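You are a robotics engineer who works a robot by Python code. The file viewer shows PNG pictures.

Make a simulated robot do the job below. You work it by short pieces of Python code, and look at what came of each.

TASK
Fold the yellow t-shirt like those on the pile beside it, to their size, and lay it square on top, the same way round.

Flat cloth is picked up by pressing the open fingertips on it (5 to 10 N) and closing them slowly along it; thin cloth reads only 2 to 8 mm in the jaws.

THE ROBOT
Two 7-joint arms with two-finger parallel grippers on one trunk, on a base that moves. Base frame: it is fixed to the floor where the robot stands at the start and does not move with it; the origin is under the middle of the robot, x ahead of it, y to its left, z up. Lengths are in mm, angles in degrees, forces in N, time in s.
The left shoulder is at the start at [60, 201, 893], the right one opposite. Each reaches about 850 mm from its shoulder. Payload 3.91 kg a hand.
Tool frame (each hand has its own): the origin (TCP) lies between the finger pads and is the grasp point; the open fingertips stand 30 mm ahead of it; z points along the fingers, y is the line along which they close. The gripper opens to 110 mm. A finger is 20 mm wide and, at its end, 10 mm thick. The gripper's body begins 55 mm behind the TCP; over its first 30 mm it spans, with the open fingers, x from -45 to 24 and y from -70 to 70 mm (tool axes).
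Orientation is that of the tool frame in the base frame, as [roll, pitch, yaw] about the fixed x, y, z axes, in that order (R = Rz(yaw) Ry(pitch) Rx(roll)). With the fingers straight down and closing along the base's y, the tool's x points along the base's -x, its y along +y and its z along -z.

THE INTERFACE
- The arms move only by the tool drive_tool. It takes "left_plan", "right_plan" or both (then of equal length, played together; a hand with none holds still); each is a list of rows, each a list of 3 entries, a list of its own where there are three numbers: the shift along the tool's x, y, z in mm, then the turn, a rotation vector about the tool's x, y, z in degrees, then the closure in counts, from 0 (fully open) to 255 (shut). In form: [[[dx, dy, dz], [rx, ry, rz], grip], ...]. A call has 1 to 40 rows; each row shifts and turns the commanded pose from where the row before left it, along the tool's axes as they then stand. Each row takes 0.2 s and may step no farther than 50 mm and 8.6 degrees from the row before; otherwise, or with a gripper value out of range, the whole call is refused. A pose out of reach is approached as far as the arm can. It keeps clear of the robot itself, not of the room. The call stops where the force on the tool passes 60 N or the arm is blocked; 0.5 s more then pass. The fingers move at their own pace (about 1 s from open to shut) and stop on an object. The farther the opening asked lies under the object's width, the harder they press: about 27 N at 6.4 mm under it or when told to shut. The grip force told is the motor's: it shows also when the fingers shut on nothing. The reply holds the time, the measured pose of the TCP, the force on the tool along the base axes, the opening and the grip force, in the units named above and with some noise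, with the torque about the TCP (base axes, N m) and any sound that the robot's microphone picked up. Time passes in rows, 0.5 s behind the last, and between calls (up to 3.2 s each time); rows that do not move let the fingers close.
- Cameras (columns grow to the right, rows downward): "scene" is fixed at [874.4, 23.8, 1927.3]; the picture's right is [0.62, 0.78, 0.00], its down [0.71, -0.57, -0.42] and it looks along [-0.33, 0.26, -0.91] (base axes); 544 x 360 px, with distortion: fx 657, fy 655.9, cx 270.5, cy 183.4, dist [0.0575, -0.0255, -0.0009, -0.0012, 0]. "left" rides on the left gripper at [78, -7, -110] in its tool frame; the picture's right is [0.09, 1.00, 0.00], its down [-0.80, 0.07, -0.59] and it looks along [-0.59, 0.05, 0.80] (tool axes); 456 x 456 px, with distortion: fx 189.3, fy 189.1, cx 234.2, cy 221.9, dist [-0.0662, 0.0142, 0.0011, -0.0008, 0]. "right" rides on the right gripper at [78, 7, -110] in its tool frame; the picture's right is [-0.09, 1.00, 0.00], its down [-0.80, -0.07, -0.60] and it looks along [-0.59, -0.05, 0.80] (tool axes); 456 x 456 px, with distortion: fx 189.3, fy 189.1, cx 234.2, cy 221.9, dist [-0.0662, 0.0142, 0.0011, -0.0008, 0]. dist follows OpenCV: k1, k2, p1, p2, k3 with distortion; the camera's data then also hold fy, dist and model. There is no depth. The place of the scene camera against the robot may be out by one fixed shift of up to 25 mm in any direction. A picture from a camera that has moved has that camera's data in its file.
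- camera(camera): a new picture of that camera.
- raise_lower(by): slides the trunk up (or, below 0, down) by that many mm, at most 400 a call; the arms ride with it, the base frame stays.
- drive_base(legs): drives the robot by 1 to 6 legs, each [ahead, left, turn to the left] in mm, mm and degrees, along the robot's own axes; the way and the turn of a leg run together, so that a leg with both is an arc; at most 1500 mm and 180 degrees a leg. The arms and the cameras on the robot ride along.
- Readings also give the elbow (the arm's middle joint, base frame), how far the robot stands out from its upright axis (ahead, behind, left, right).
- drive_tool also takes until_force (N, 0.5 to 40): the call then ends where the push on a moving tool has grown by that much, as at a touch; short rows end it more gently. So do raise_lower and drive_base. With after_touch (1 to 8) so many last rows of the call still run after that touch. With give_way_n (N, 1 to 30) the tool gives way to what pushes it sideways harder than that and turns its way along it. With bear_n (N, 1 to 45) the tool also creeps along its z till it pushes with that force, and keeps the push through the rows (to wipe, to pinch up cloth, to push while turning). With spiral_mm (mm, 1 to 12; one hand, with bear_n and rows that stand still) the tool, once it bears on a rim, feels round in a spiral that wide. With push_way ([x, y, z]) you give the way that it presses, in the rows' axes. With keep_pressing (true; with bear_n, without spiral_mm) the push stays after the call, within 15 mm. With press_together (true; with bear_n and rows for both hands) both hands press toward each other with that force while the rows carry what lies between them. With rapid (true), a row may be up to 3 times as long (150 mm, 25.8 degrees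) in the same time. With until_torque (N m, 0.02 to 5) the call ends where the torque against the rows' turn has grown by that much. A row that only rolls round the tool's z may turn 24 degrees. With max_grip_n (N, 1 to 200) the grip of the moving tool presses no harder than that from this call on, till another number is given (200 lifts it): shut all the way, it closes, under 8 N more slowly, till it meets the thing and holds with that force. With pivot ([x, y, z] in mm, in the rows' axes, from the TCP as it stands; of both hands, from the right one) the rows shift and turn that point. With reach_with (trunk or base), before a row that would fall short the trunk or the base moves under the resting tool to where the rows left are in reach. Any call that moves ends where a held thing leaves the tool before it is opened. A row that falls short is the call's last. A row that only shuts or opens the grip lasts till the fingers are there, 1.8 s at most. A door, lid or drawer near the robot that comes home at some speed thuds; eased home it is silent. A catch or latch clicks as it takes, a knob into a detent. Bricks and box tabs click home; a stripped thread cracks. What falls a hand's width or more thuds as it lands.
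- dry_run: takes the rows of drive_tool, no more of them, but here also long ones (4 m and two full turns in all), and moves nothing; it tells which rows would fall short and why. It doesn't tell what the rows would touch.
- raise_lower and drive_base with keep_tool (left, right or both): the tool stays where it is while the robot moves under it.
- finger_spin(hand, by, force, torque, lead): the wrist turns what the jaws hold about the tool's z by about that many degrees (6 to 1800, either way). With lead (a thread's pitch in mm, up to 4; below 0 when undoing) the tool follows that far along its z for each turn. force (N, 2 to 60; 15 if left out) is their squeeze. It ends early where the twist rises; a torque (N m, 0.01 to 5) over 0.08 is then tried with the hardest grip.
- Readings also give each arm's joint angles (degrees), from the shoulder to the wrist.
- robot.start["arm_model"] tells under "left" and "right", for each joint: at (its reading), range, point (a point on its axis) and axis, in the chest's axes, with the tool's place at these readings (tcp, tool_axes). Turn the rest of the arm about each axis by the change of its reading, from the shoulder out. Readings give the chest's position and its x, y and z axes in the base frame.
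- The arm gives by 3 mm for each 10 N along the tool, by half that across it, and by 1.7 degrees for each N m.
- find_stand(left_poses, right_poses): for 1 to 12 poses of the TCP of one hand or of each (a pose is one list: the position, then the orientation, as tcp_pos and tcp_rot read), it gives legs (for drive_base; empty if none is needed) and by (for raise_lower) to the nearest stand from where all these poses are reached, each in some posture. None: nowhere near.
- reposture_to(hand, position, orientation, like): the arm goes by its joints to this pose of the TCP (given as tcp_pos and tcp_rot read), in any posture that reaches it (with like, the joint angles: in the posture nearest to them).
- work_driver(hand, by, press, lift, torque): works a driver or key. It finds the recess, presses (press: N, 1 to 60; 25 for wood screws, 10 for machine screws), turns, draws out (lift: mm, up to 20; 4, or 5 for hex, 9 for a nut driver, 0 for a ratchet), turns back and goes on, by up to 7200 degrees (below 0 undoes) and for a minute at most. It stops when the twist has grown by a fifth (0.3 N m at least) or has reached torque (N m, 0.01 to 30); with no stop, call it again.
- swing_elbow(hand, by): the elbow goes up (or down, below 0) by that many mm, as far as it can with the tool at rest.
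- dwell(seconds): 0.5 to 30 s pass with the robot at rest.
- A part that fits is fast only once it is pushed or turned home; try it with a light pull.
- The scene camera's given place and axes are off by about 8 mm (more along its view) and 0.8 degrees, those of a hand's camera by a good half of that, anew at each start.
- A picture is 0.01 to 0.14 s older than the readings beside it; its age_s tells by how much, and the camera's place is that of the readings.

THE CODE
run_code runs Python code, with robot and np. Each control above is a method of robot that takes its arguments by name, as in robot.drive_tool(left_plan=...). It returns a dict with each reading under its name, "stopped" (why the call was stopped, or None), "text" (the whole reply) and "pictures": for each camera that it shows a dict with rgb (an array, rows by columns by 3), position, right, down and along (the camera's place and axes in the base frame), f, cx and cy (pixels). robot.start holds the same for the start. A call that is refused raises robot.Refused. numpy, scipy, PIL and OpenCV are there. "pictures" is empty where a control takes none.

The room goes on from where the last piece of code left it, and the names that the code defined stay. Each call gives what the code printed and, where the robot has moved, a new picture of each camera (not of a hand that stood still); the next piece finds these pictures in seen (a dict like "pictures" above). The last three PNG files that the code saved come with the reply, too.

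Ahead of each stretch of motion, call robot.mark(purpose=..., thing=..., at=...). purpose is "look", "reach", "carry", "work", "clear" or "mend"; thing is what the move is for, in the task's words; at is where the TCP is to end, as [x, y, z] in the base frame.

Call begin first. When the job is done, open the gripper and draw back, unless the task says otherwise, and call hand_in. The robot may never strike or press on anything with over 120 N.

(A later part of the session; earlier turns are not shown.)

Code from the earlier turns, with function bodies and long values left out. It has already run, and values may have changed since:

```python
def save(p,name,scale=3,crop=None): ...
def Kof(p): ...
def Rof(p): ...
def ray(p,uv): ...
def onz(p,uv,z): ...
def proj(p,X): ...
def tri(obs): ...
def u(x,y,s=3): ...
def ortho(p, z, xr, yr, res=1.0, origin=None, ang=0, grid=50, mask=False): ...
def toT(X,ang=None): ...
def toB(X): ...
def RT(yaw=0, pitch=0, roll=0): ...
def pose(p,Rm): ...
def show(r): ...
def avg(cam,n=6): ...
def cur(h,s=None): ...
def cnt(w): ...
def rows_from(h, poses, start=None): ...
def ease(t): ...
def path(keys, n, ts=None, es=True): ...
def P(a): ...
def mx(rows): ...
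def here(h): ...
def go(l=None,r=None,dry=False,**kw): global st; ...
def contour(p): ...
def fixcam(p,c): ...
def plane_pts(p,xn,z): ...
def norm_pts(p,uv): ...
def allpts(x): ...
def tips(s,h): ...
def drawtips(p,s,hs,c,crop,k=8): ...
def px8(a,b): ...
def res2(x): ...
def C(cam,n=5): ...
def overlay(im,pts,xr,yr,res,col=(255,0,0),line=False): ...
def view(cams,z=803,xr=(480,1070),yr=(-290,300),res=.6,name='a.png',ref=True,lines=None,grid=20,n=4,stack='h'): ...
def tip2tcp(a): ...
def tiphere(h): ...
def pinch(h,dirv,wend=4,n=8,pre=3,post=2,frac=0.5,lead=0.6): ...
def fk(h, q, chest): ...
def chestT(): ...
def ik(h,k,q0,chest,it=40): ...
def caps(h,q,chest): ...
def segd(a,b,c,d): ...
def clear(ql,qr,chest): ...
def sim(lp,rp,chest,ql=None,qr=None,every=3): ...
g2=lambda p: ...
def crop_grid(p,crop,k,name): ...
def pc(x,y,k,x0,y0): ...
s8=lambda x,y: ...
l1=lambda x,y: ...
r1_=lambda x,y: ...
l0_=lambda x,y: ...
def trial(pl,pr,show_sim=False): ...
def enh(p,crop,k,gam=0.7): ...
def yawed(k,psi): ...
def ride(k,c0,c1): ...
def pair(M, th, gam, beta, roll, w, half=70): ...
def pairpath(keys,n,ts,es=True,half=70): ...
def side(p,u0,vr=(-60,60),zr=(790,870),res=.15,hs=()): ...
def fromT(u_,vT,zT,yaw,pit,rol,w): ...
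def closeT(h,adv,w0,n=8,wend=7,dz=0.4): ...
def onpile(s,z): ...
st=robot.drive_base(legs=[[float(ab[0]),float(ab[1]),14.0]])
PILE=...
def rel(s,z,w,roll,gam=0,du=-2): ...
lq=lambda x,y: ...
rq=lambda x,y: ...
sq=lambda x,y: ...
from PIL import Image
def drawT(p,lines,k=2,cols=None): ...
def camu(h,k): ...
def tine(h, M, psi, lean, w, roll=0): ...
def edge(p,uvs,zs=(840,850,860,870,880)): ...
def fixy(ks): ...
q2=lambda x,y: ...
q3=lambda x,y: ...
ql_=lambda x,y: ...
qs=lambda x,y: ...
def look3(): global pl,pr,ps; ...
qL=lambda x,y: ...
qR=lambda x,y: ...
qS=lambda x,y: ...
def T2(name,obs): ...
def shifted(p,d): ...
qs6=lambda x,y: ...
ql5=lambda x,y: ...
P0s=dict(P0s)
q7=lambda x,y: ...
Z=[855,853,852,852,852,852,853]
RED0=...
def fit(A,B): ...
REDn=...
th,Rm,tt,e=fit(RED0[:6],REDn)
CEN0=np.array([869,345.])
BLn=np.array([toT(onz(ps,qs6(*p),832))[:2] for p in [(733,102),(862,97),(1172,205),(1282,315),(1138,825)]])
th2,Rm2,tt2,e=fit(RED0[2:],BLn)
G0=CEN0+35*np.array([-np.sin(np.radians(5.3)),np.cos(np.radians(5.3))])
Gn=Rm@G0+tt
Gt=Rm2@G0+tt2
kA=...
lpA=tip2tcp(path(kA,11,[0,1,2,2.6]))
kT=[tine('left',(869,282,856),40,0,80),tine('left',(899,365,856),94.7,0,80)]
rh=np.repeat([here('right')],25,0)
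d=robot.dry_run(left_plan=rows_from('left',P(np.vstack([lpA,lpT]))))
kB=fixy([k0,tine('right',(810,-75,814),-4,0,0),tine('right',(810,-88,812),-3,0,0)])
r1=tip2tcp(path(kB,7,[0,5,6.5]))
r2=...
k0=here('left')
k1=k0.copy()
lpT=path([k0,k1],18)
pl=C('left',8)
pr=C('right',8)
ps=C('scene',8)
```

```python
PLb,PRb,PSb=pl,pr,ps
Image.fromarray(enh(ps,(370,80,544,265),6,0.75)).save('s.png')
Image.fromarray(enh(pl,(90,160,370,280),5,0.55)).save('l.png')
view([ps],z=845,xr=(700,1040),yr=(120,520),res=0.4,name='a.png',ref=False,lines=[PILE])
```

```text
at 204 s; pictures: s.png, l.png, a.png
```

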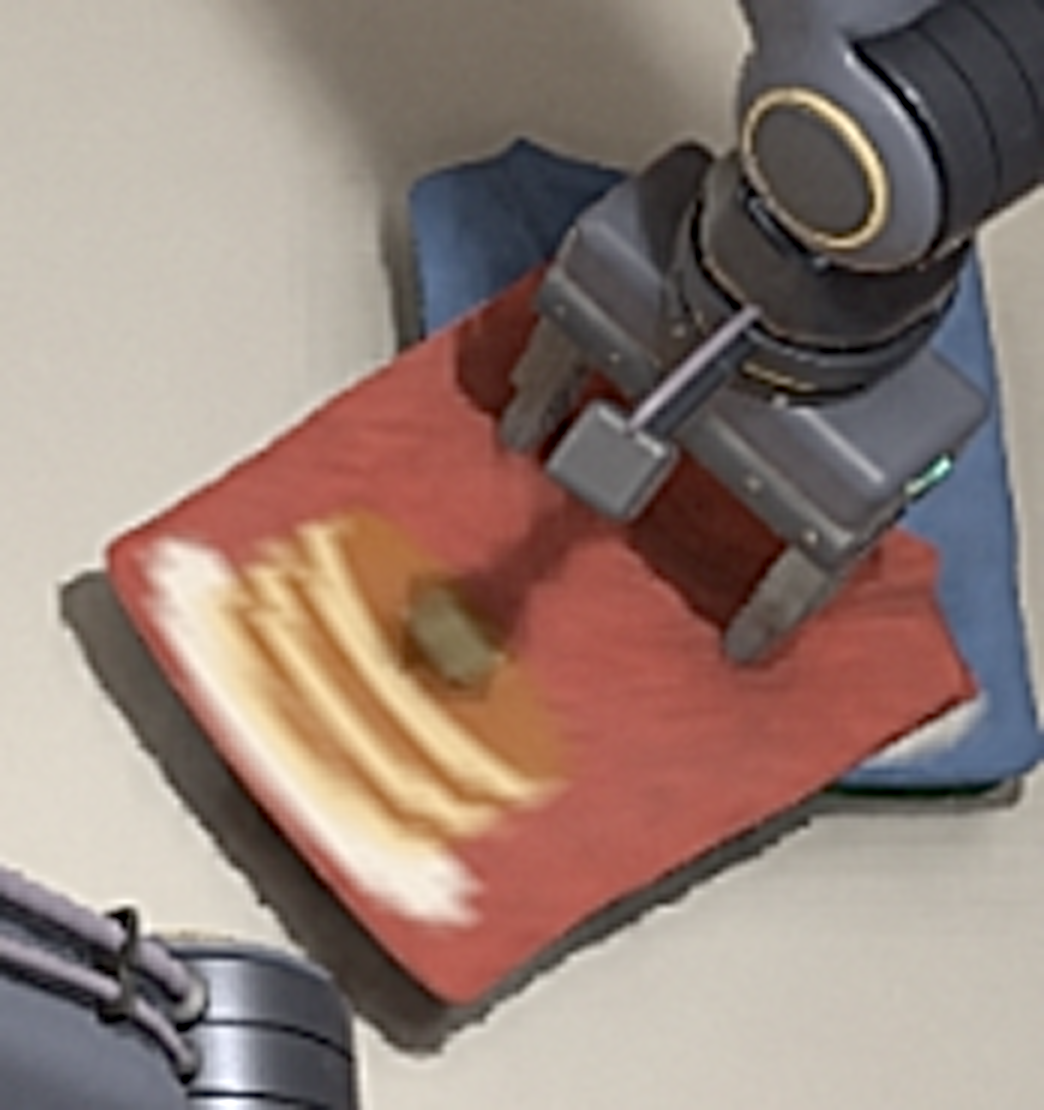

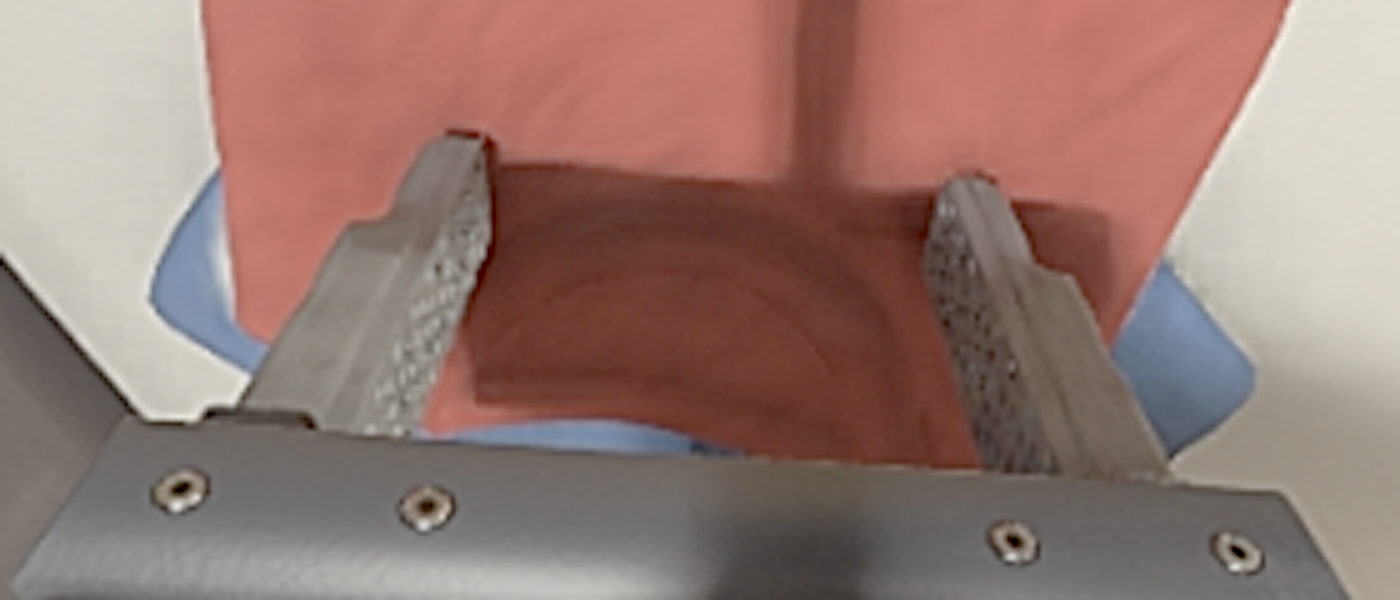

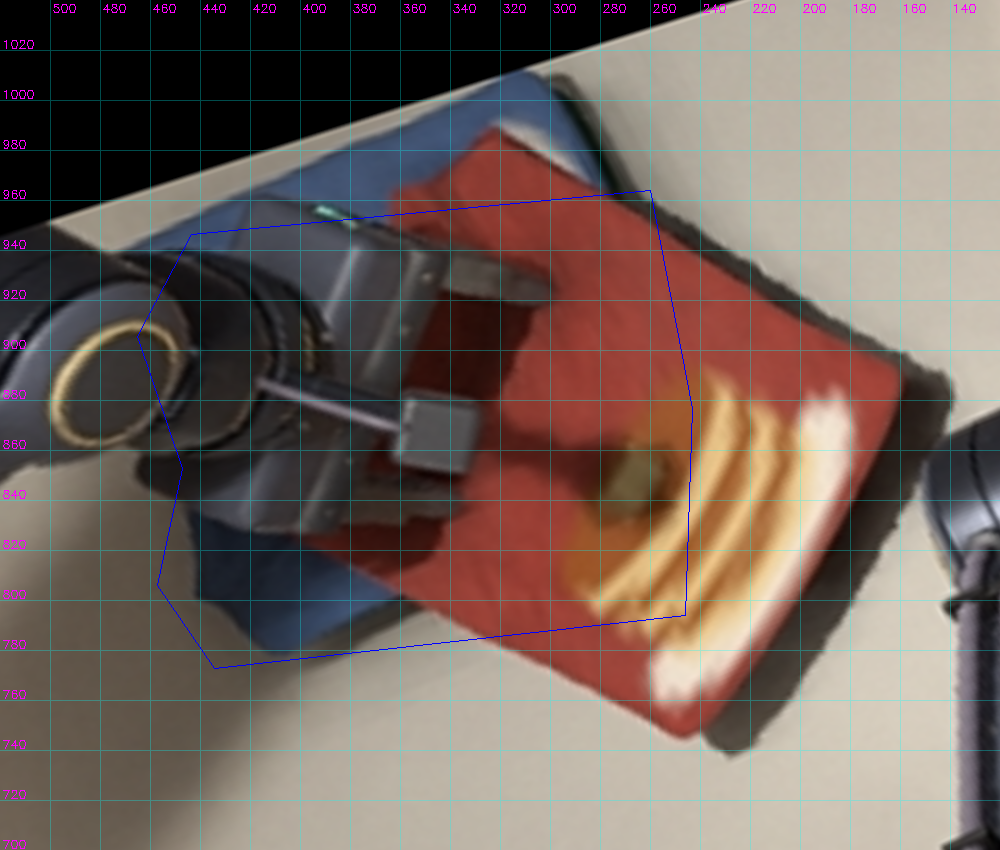

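```python
qb=lambda x,y:pc(x,y,6,370,80)
def posefit(idx,pts,z,p=None,name=''):
    p=ps if p is None else p
    B=np.array([toT(onz(p,q,z))[:2] for q in pts]);th,Rm,tt,e=fit(RED0[idx],B)
    c=Rm@CEN0+tt;print(name,'turn %.1f'%th,'centre',c.round(1),'off',(c-CEN0).round(1),e);return th,c,RED0@Rm.T+tt
thR,cR_,RR=posefit([1,4,5,6],[qb(108,550),qb(938,548),qb(977,692),qb(458,1003)],852,name='red');print(RR.round())
thB,cB_,BB=posefit([2,3,6],[qb(413,188),qb(520,140),qb(1042,762)],832,name='blue');print(BB.round())
```

```text
red turn -35.4 centre [864.7 281.6] off [ -4.3 -63.4] [1.4 1.2 1.5 1.8]
[[847. 261.]
 [745. 244.]
 [836. 410.]
 [878. 408.]
 [963. 358.]
 [987. 320.]
 [892. 156.]]
blue turn 19.5 centre [898.1 367.8] off [29.1 22.8] [1.8 0.9 1.6]
[[ 904.  342.]
 [ 860.  248.]
 [ 777.  417.]
 [ 802.  451.]
 [ 892.  492.]
 [ 937.  490.]
 [1017.  317.]]
at 204 s; pictures: none, as the robot has not moved
```

```python
k0=here('left');k0[6]=80;k1=k0.copy();k1[:2]+=(-44,-21);k1[3]-=19.5
robot.mark(purpose='mend',thing='pile',at=list(toB(k1[:3])))
go(np.vstack([[k0],[k0],path([k0,k1],10)]),None,bear_n=20,keep_pressing=True)
print(tiphere('left').round(1),toT(st['left_wrist_torque']).round(2))
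pl=C('left',8); ps=C('scene',8)
Image.fromarray(enh(ps,(340,80,544,265),6,0.75)).save('s.png')
save(pl,'l.png',2)
```

```text
max step {'left_plan': (np.float64(6.3), np.float64(2.5))}
left T [845.1 302.5 886.2] rot [-179.9, 0.4, -108.5] F [5.2, 5.4, 20.5] w 78.4 g 0.1 q [-28.1, 65.2, 0.0, 84.7, -26.9, 42.7, 84.3]
right T [838.  -40.3 959.7] rot [-179.8, -2.9, 23.1] F [-0.2, -0.1, 0.1] w 68.6 g 0.0 q [54.4, 26.5, 34.5, 113.4, -50.1, 43.9, -153.5]
stopped None t 207.1 base [252.1, 366.7, 37.1] chest [253.8, 365.7, 1137.7] trunk [-581.0, 9.0]
["left joints allow a turn about the tool's z of: [280.0, -140.0]"]
[845.1 302.5 856.2  47.8   0.    0.   80. ] [ 0.11  0.03 -0.06]
at 207 s; pictures: scene, left, s.png, l.png
```

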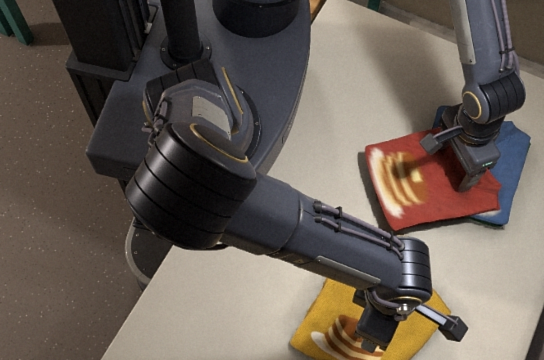

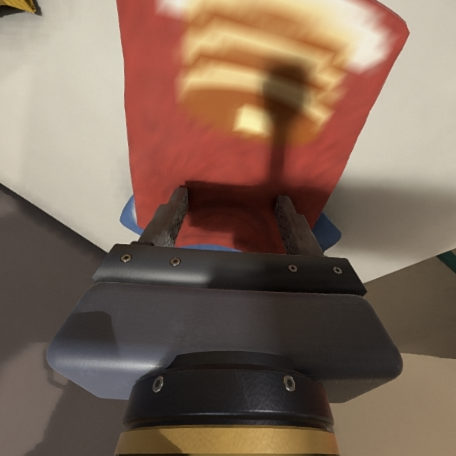

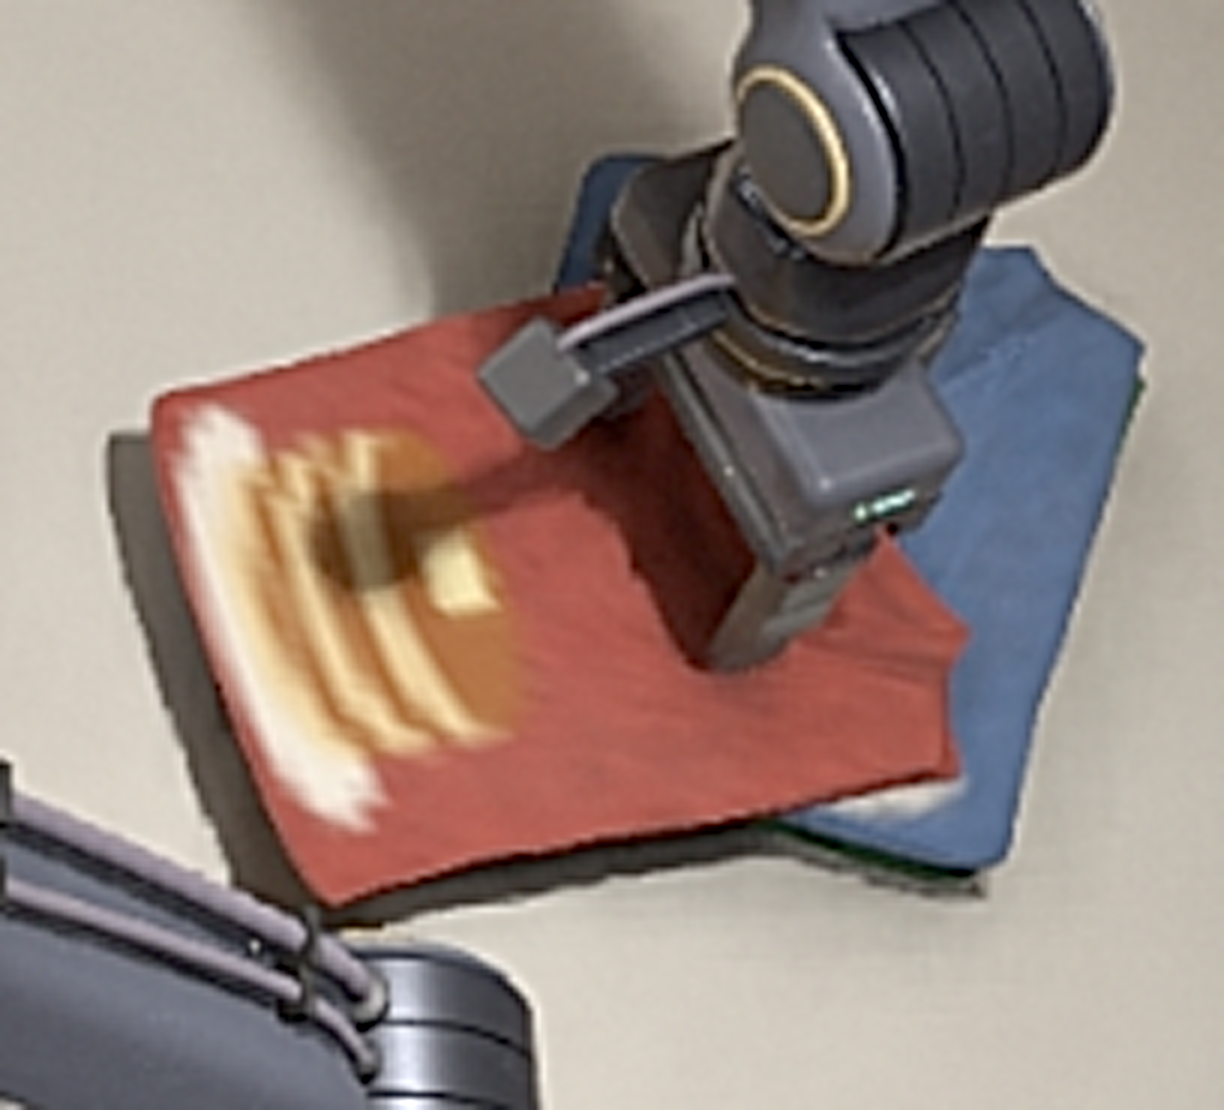

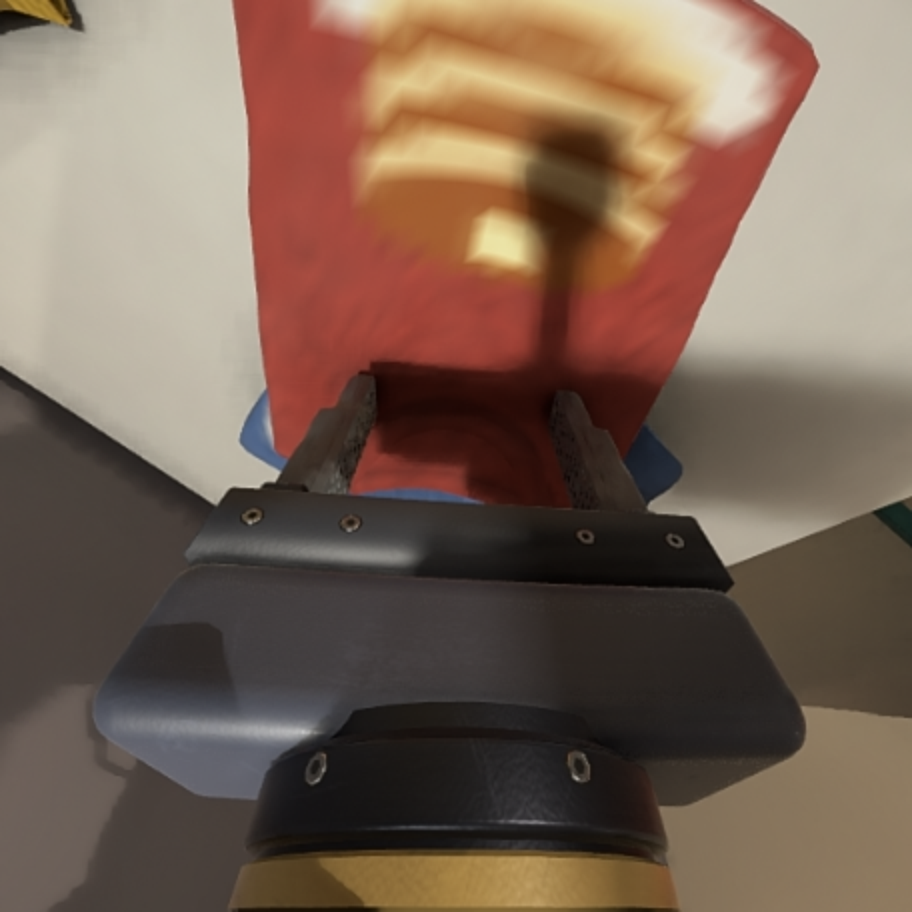

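```python
qc=lambda x,y:pc(x,y,6,340,80)
thR,cR_,RR=posefit([0,1,4,5,6],[qc(462,575),qc(155,403),qc(970,632),qc(958,775),qc(330,903)],852,name='red');print(RR.round())
thB,cB_,BB=posefit([2,4,5,6],[qc(598,158),qc(1030,247),qc(1143,350),qc(1003,862)],832,name='blue');print(BB.round())
# red's own frame: origin CEN0, y along its length (PSI)
def redpt(x,y,th,c):
    a=np.radians(5.3+th);return np.array(c)+np.array([np.cos(a)*x-np.sin(a)*y,np.sin(a)*x+np.cos(a)*y])
a=np.radians(5.3);loc=(RED0-CEN0)@np.array([[np.cos(a),-np.sin(a)],[np.sin(a),np.cos(a)]]);print(loc.round(1))
def clampkeys(th,c,z,gap,y=-35,w=70,x0=0.,lean=0):
    l=tine('left',np.r_[redpt(x0-(gap/2+10),y,th,c),z],5.3+th,lean,w);r=tine('right',np.r_[redpt(x0+(gap/2+10),y,th,c),z],5.3+th,-lean,w)
    return l,r
l1,r1=clampkeys(thR,cR_,845,200);l2,r2=clampkeys(0,CEN0,845,174)
print(l1.round(),r1.round(),l2.round(),r2.round())
kl=fixy([tiphere('left'),tine('left',(835,305,880),42,0,80),tine('left',(770,335,895),-5,0,75),np.r_[l1[:2],875,l1[3:]],l1])
kr=fixy([tiphere('right'),tine('right',(850,20,930),-12,2,70),tine('right',(860,110,915),-32,0,70),np.r_[r1[:2],880,r1[3:]],r1])
lpA=tip2tcp(path(kl,18,[0,0.7,2,3.3,4]));rpA=tip2tcp(path(kr,18,[0,0.7,2,3.3,4]))
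ql,qr=sim(lpA,rpA,chestT(),every=3)
seq=[clampkeys(thR*(1-t),cR_*(1-t)+CEN0*t,845,174) for t in np.linspace(0,1,12)]
lpB=tip2tcp(np.array([s[0] for s in seq]));rpB=tip2tcp(np.array([s[1] for s in seq]))
sim(lpB,rpB,chestT(),ql,qr,every=3)
d=go(np.vstack([lpA,lpB]),np.vstack([rpA,rpB]),dry=True)
```

```text
red turn -53.8 centre [816.7 270.3] off [-52.3 -74.7] [2.7 2.6 0.8 2.1 1.7]
[[793. 257.]
 [691. 272.]
 [829. 401.]
 [869. 386.]
 [934. 311.]
 [945. 268.]
 [802. 142.]]
blue turn 0.5 centre [873.5 341.8] off [ 4.5 -3.2] [0.9 1.3 2.5 1.8]
[[871. 315.]
 [799. 241.]
 [775. 428.]
 [810. 452.]
 [909. 461.]
 [950. 444.]
 [969. 255.]]
[[ -5.2 -26.4]
 [-84.6 -93. ]
 [-89.4  96.1]
 [-52.1 116.2]
 [ 47.1 115.3]
 [ 86.6  94.4]
 [ 86.5 -95.7]]
[718. 330. 845. -48.  -0.  -0.  70.] [863. 165. 845. 132.  -0.  -0.  70.] [776. 301. 845.   5.  -0.  -0.  70.] [969. 319. 845. 185.  -0.  -0.  70.]
0 err 0 0 (176, 'cam', 'body') [-28  65   1  85 -27  44  83] [  52   27   34  113  -51   44 -149]
3 err 0 0 (143, 'body', 'body') [-27  62   2  87 -28  45  79] [  42   30   32  113  -52   47 -131]
6 err 0 0 (98, 'body', 'body') [-23  56   6  97 -35  43  61] [  31   35   29  110  -52   49 -111]
9 err 0 0 (109, 'body', 'body') [-19  52  13 107 -45  41  36] [ 22  40  26 107 -53  48 -91]
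12 err 0 0 (94, 'wrist', 'wrist') [-17  52  16 114 -54  38  18] [ 15  46  22 105 -54  46 -74]
15 err 0 0 (92, 'wrist', 'wrist') [-17  55  14 114 -58  36  19] [ 15  49  20 104 -57  43 -72]
17 err 0 0 (92, 'wrist', 'wrist') [-18  57  13 114 -59  34  20] [ 14  51  18 104 -58  42 -70]
0 err 0 0 (67, 'wrist', 'wrist') [-18  59  14 112 -58  35  19] [ 13  52  18 105 -59  41 -68]
3 err 0 0 (61, 'wrist', 'wrist') [-21  59  11 110 -55  34  31] [ 12  57  23  95 -58  48 -85]
6 err 0 0 (57, 'wrist', 'wrist') [-23  59   9 108 -50  34  42] [  10   64   27   83  -58   55 -101]
9 err 0 0 (57, 'wrist', 'wrist') [-24  61   7 103 -45  35  52] [   6   71   30   71  -58   61 -118]
11 err 0 0 (49, 'wrist', 'fore') [-25  62   6 100 -42  36  58] [   3   75   32   62  -58   65 -129]
max step {'left_plan': (np.float64(18.7), np.float64(12.5)), 'right_plan': (np.float64(20.1), np.float64(4.9))}
every row is in reach
at 207 s; pictures: scene
```

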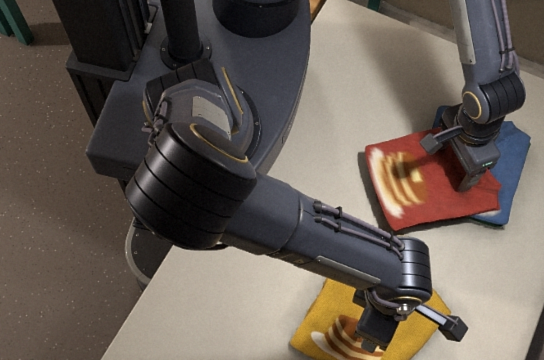

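```python
k0=here('left');k0[6]=80;k1=k0.copy();k1[:2]+=(-10,-4)
go(path([k0,k1],3),None,bear_n=20)
cR_=cR_+np.array([-6,-2])
l1,r1=clampkeys(thR,cR_,845,204)
t0=tiphere('left')
kl=fixy([t0,tine('left',(t0[0]-1,t0[1]+1,878),44,0,80),tine('left',(770,330,893),0,0,75),np.r_[l1[:2]+(3,0),880,l1[3]+6,l1[4:]],np.r_[l1[:2],868,l1[3:]]])
kr=fixy([tiphere('right'),tine('right',(845,-15,930),-6,2,70),tine('right',(856,90,915),-28,0,70),np.r_[r1[:2]+(0,-4),882,r1[3]+3,r1[4:]],np.r_[r1[:2],868,r1[3:]]])
lpA=tip2tcp(path(kl,20,[0,0.8,2.1,3.4,4]));rpA=tip2tcp(path(kr,20,[0,0.8,2.1,3.4,4]))
robot.mark(purpose='mend',thing='pile',at=list(toB(lpA[-1][:3])))
go(lpA,rpA)
pl=C('left',8); pr=C('right',8); ps=C('scene',8)
Image.fromarray(enh(ps,(330,80,544,265),6,0.75)).save('s.png')
view([pl,pr],z=853,xr=(640,960),yr=(100,440),res=0.45,name='a.png',ref=False,lines=[np.array([redpt(*loc[i],thR,cR_) for i in (1,2,3,4,5,6)])])
```

```text
max step {'left_plan': (np.float64(4.5), np.float64(0.5))}
left T [834.6 298.6 886.2] rot [-179.9, 0.4, -109.0] F [4.5, 5.4, 20.0] w 78.4 g 0.1 q [-29.1, 64.5, -0.2, 87.0, -27.1, 41.4, 85.1]
right T [838.1 -40.3 959.7] rot [-179.8, -2.9, 23.1] F [-0.2, -0.1, 0.2] w 68.6 g 0.1 q [54.4, 26.5, 34.5, 113.4, -50.1, 43.9, -153.5]
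stopped None t 208.2 base [252.1, 366.8, 37.1] chest [253.8, 365.9, 1137.7] trunk [-581.0, 9.0]
["left joints allow a turn about the tool's z of: [280.0, -140.0]"]
max step {'left_plan': (np.float64(18.5), np.float64(10.8)), 'right_plan': (np.float64(24.4), np.float64(4.9))}
Traceback (most recent call last):
  File "code90", line 11, in <module>
    go(lpA,rpA)
    ~~^^^^^^^^^
  File "code8", line 38, in go
    st=robot.drive_tool(**a,**kw)
Refused: row 8 steps farther than a row can; nothing moved
at 208 s; pictures: scene, left
```

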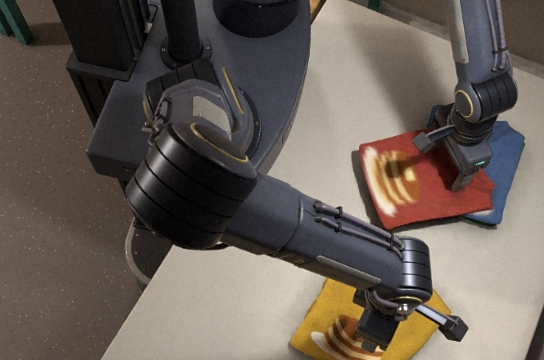

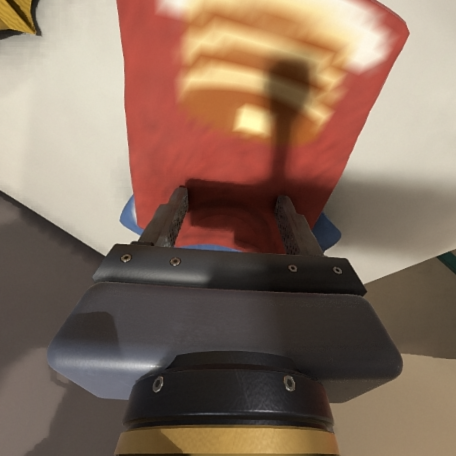

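```python
cR_=np.array([816.7,270.3])+np.array([-10.5,-3.9]);thR=-54.3
l1,r1=clampkeys(thR,cR_,845,204)
t0=tiphere('left')
kl=fixy([t0,tine('left',(t0[0]-1,t0[1]+1,878),40,0,80),tine('left',(765,326,893),-2,0,75),np.r_[l1[:2]+(3,0),880,l1[3]+6,l1[4:]],np.r_[l1[:2],868,l1[3:]]])
kr=fixy([tiphere('right'),tine('right',(845,-15,930),-6,2,70),tine('right',(852,90,915),-28,0,70),np.r_[r1[:2]+(0,-4),882,r1[3]+3,r1[4:]],np.r_[r1[:2],868,r1[3:]]])
lpA=tip2tcp(path(kl,25,[0,0.8,2.1,3.4,4]));rpA=tip2tcp(path(kr,25,[0,0.8,2.1,3.4,4]))
print(lpA[:6].round(1))
robot.mark(purpose='mend',thing='pile',at=list(toB(lpA[-1][:3])))
go(lpA,rpA)
pl=C('left',8); pr=C('right',8); ps=C('scene',8)
Image.fromarray(enh(ps,(330,80,544,265),6,0.75)).save('s.png')
view([pl,pr],z=853,xr=(640,960),yr=(100,440),res=0.45,name='a.png',ref=False,lines=[np.array([redpt(*loc[i],thR,cR_) for i in (1,2,3,4,5,6)])])
```

```text
[[834.6 298.6 888.7  47.7   0.    0.   80. ]
 [834.5 298.7 891.8  47.2   0.    0.   80. ]
 [834.4 298.8 895.4  46.3   0.    0.   80. ]
 [834.3 298.9 899.3  45.    0.    0.   80. ]
 [834.1 299.2 903.2  43.2   0.    0.   80. ]
 [833.7 299.5 906.8  41.    0.    0.   80. ]]
max step {'left_plan': (np.float64(15.4), np.float64(7.8)), 'right_plan': (np.float64(19.5), np.float64(3.9))}
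left T [701.6 327.8 891.1] rot [-179.5, -0.7, 154.4] F [-0.5, -0.3, 0.3] w 70.3 g 0.1 q [-19.0, 54.1, 13.8, 117.0, -57.0, 34.9, 19.9]
right T [853.1 159.8 897.5] rot [179.8, -0.4, -25.5] F [0.0, 0.1, 0.4] w 68.6 g 0.1 q [15.2, 46.8, 20.1, 107.5, -57.2, 43.1, -70.1]
stopped None t 213.6 base [252.1, 366.7, 37.1] chest [253.9, 366.7, 1137.1] trunk [-581.0, 9.0]
["left joints allow a turn about the tool's z of: [200.0, -260.0]", "right joints allow a turn about the tool's z of: [340.0, -110.0]"]
at 214 s; pictures: scene, right, left, s.png, a.png
```

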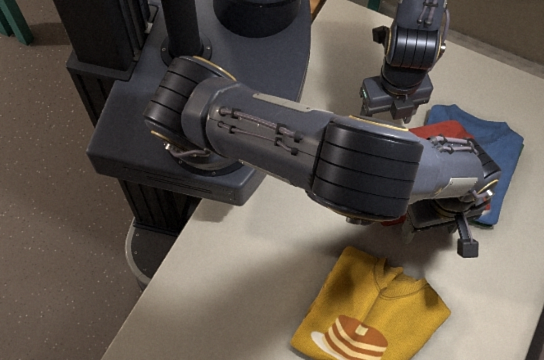

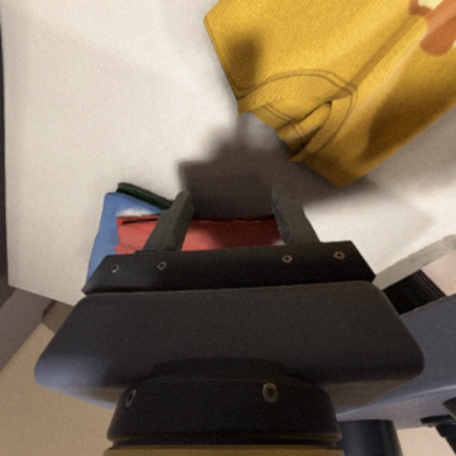

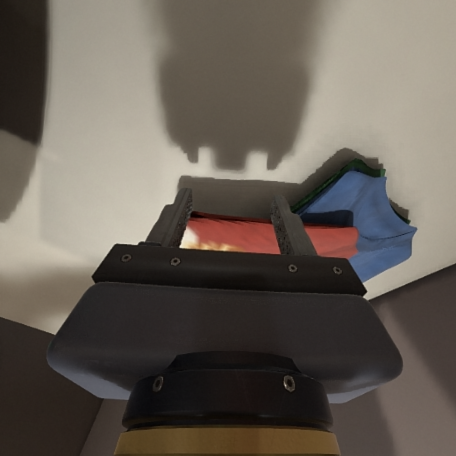

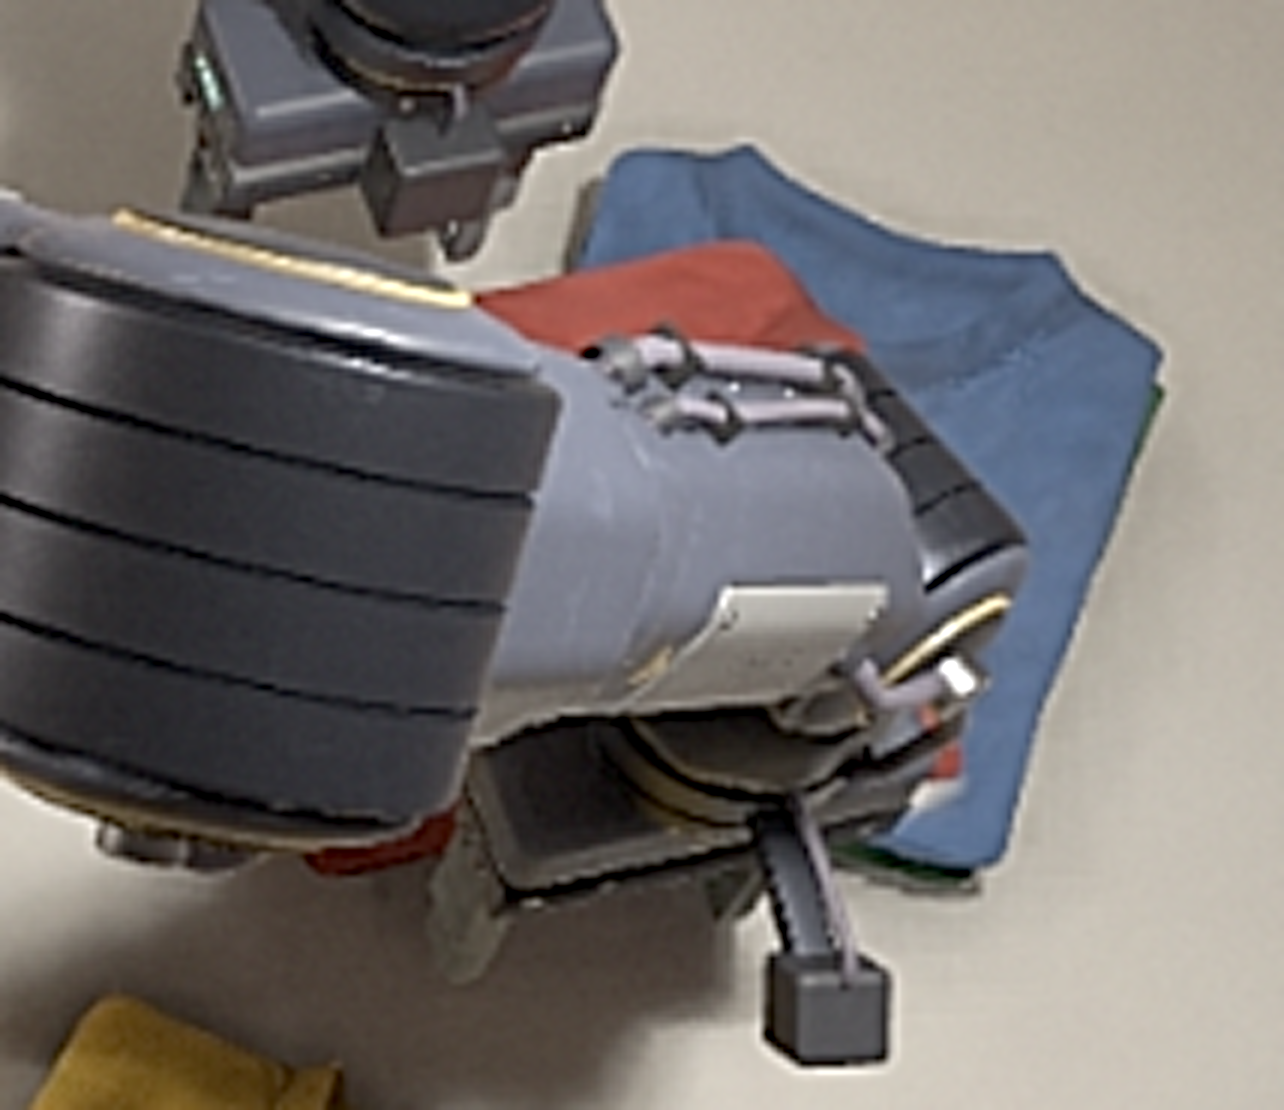

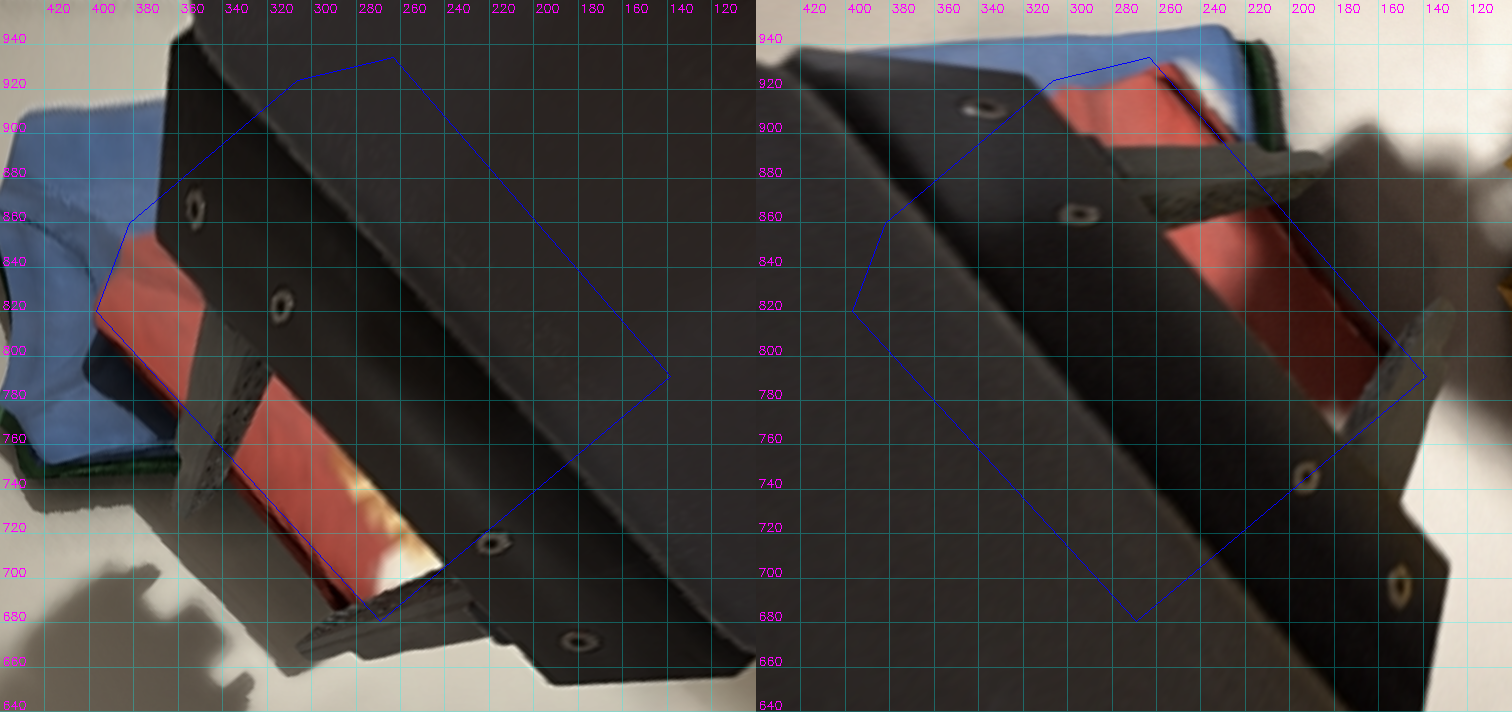

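```python
la,ra=clampkeys(thR,cR_,845.5,200);lb,rb=clampkeys(thR,cR_,845.5,186);lc,rc=clampkeys(thR,cR_,845.5,166)
kl=fixy([tiphere('left'),la,lb]);kr=fixy([tiphere('right'),ra,rb])
go(tip2tcp(path(kl,6,[0,2,3])),tip2tcp(path(kr,6,[0,2,3])))
kl=fixy([lb,lc]);kr=fixy([rb,rc])
go(tip2tcp(path(kl,10,es=False)),tip2tcp(path(kr,10,es=False)),until_force=3)
tl,tr_=tiphere('left'),tiphere('right');print(tl.round(1),tr_.round(1),np.linalg.norm(tl[:2]-tr_[:2])-20)
pl=C('left',8); pr=C('right',8)
view([pl,pr],z=853,xr=(640,960),yr=(100,440),res=0.45,name='a.png',ref=False,lines=[np.array([redpt(*loc[i],thR,cR_) for i in (1,2,3,4,5,6)])])
```

```text
max step {'left_plan': (np.float64(5.9), np.float64(0.9)), 'right_plan': (np.float64(8.0), np.float64(0.5))}
left T [712.  321.3 875.9] rot [179.9, 0.2, 153.9] F [-1.3, -0.1, 1.2] w 70.3 g 0.1 q [-20.2, 57.1, 12.1, 114.8, -59.1, 32.9, 21.2]
right T [847.4 166.  875.4] rot [-179.7, 0.1, -25.5] F [-0.1, -0.1, 0.4] w 68.6 g 0.0 q [14.0, 49.7, 17.9, 108.1, -60.1, 39.4, -66.9]
stopped None t 215.2 base [252.1, 366.7, 37.1] chest [253.9, 366.7, 1137.1] trunk [-581.0, 9.0]
["left joints allow a turn about the tool's z of: [200.0, -260.0]", "right joints allow a turn about the tool's z of: [340.0, -110.0]"]
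max step {'left_plan': (np.float64(1.2), np.float64(0.5)), 'right_plan': (np.float64(1.0), np.float64(0.4))}
left T [713.9 319.6 875.5] rot [180.0, 0.2, 154.5] F [-0.7, 0.1, 0.2] w 70.3 g 0.0 q [-20.3, 57.4, 12.1, 114.3, -58.7, 33.1, 21.4]
right T [845.8 167.3 875.6] rot [179.8, 0.2, -26.0] F [0.3, -0.1, 0.1] w 68.6 g 0.1 q [13.8, 49.8, 18.0, 107.9, -59.5, 40.0, -66.6]
stopped stopped in row 5 (left hand): the force on the tool changed by as much as was asked; the commanded pose now lies on the row's line, as far along as the tool got t 216.8 base [252.1, 366.7, 37.1] chest [254.0, 366.7, 1137.1] trunk [-581.0, 9.0]
["left joints allow a turn about the tool's z of: [200.0, -260.0]", "right joints allow a turn about the tool's z of: [340.0, -110.0]", "stopped in row 5 (left hand): the force on the tool changed by as much as was asked; the commanded pose now lies on the row's line, as far along as the tool got"]
[713.9 319.6 845.5 -49.    0.    0.   70. ] [845.8 167.3 845.6 131.    0.    0.   70. ] 181.48759267011954
at 217 s; pictures: scene, right, left, a.png
```

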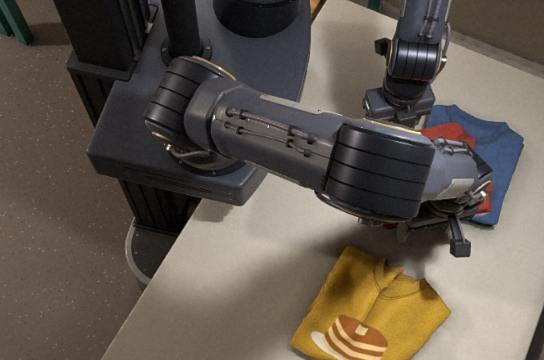

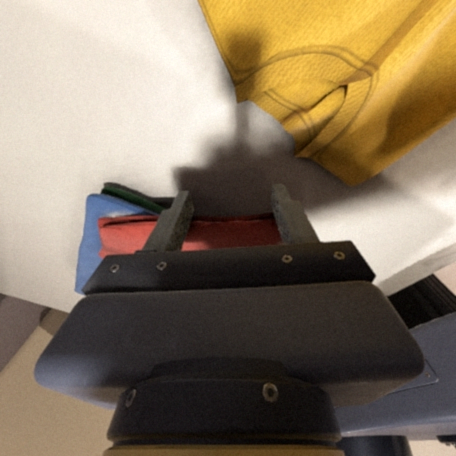

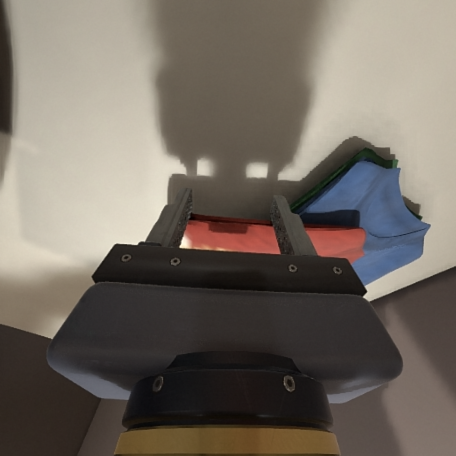

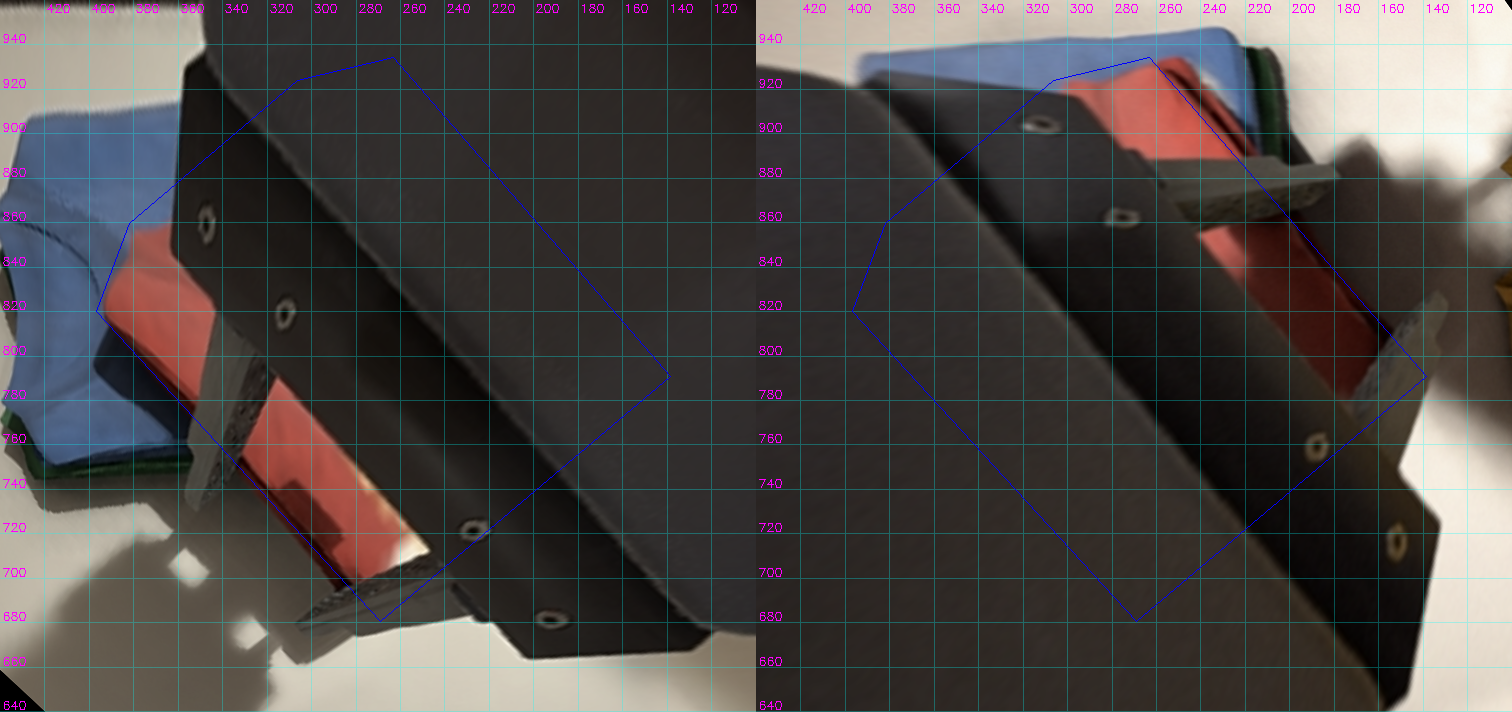

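```python
CT=np.array([865.,343.])
ts_=ease(np.arange(1,19)/18)
seq=[clampkeys(thR,cR_,845.5,181.5)]*3+[clampkeys(thR*(1-t),cR_*(1-t)+CT*t,845.5+1.0*np.sin(np.pi*t),181.5) for t in ts_]
lpB=tip2tcp(np.array([s[0] for s in seq]));rpB=tip2tcp(np.array([s[1] for s in seq]))
robot.mark(purpose='mend',thing='pile',at=list(toB(rpB[-1][:3])))
go(lpB,rpB,bear_n=6,press_together=True)
tl,tr_=tiphere('left'),tiphere('right');print(tl.round(1),tr_.round(1),np.linalg.norm(tl[:2]-tr_[:2])-20)
pl=C('left',8); pr=C('right',8); ps=C('scene',8)
Image.fromarray(enh(ps,(360,70,544,255),6,0.75)).save('s.png')
Image.fromarray(enh(pl,(80,130,380,270),4,0.55)).save('l.png')
Image.fromarray(enh(pr,(80,130,380,270),4,0.6)).save('r.png')
```

```text
max step {'left_plan': (np.float64(5.2), np.float64(3.9)), 'right_plan': (np.float64(14.2), np.float64(3.9))}
left T [778.4 293.3 875.4] rot [179.8, -0.4, -151.1] F [-2.8, -0.7, -0.1] w 70.3 g 0.0 q [-27.4, 62.2, 5.2, 98.6, -38.6, 36.8, 56.8]
right T [958.  322.9 875.6] rot [179.7, -0.5, 28.7] F [2.8, -0.2, 1.4] w 68.9 g 0.6 q [2.8, 73.3, 30.5, 66.1, -58.4, 63.0, -126.6]
stopped None t 221.6 base [252.1, 366.7, 37.1] chest [254.2, 367.1, 1137.1] trunk [-581.0, 9.0]
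["left joints allow a turn about the tool's z of: [250.0, -190.0]", "right joints allow a turn about the tool's z of: [340.0, -50.0]"]
[778.4 293.3 845.4   5.3  -0.   -0.   70. ] [958.  322.9 845.6 185.3  -0.   -0.   70. ] 162.05529379834033
at 222 s; pictures: scene, right, left, s.png, l.png, r.png
```

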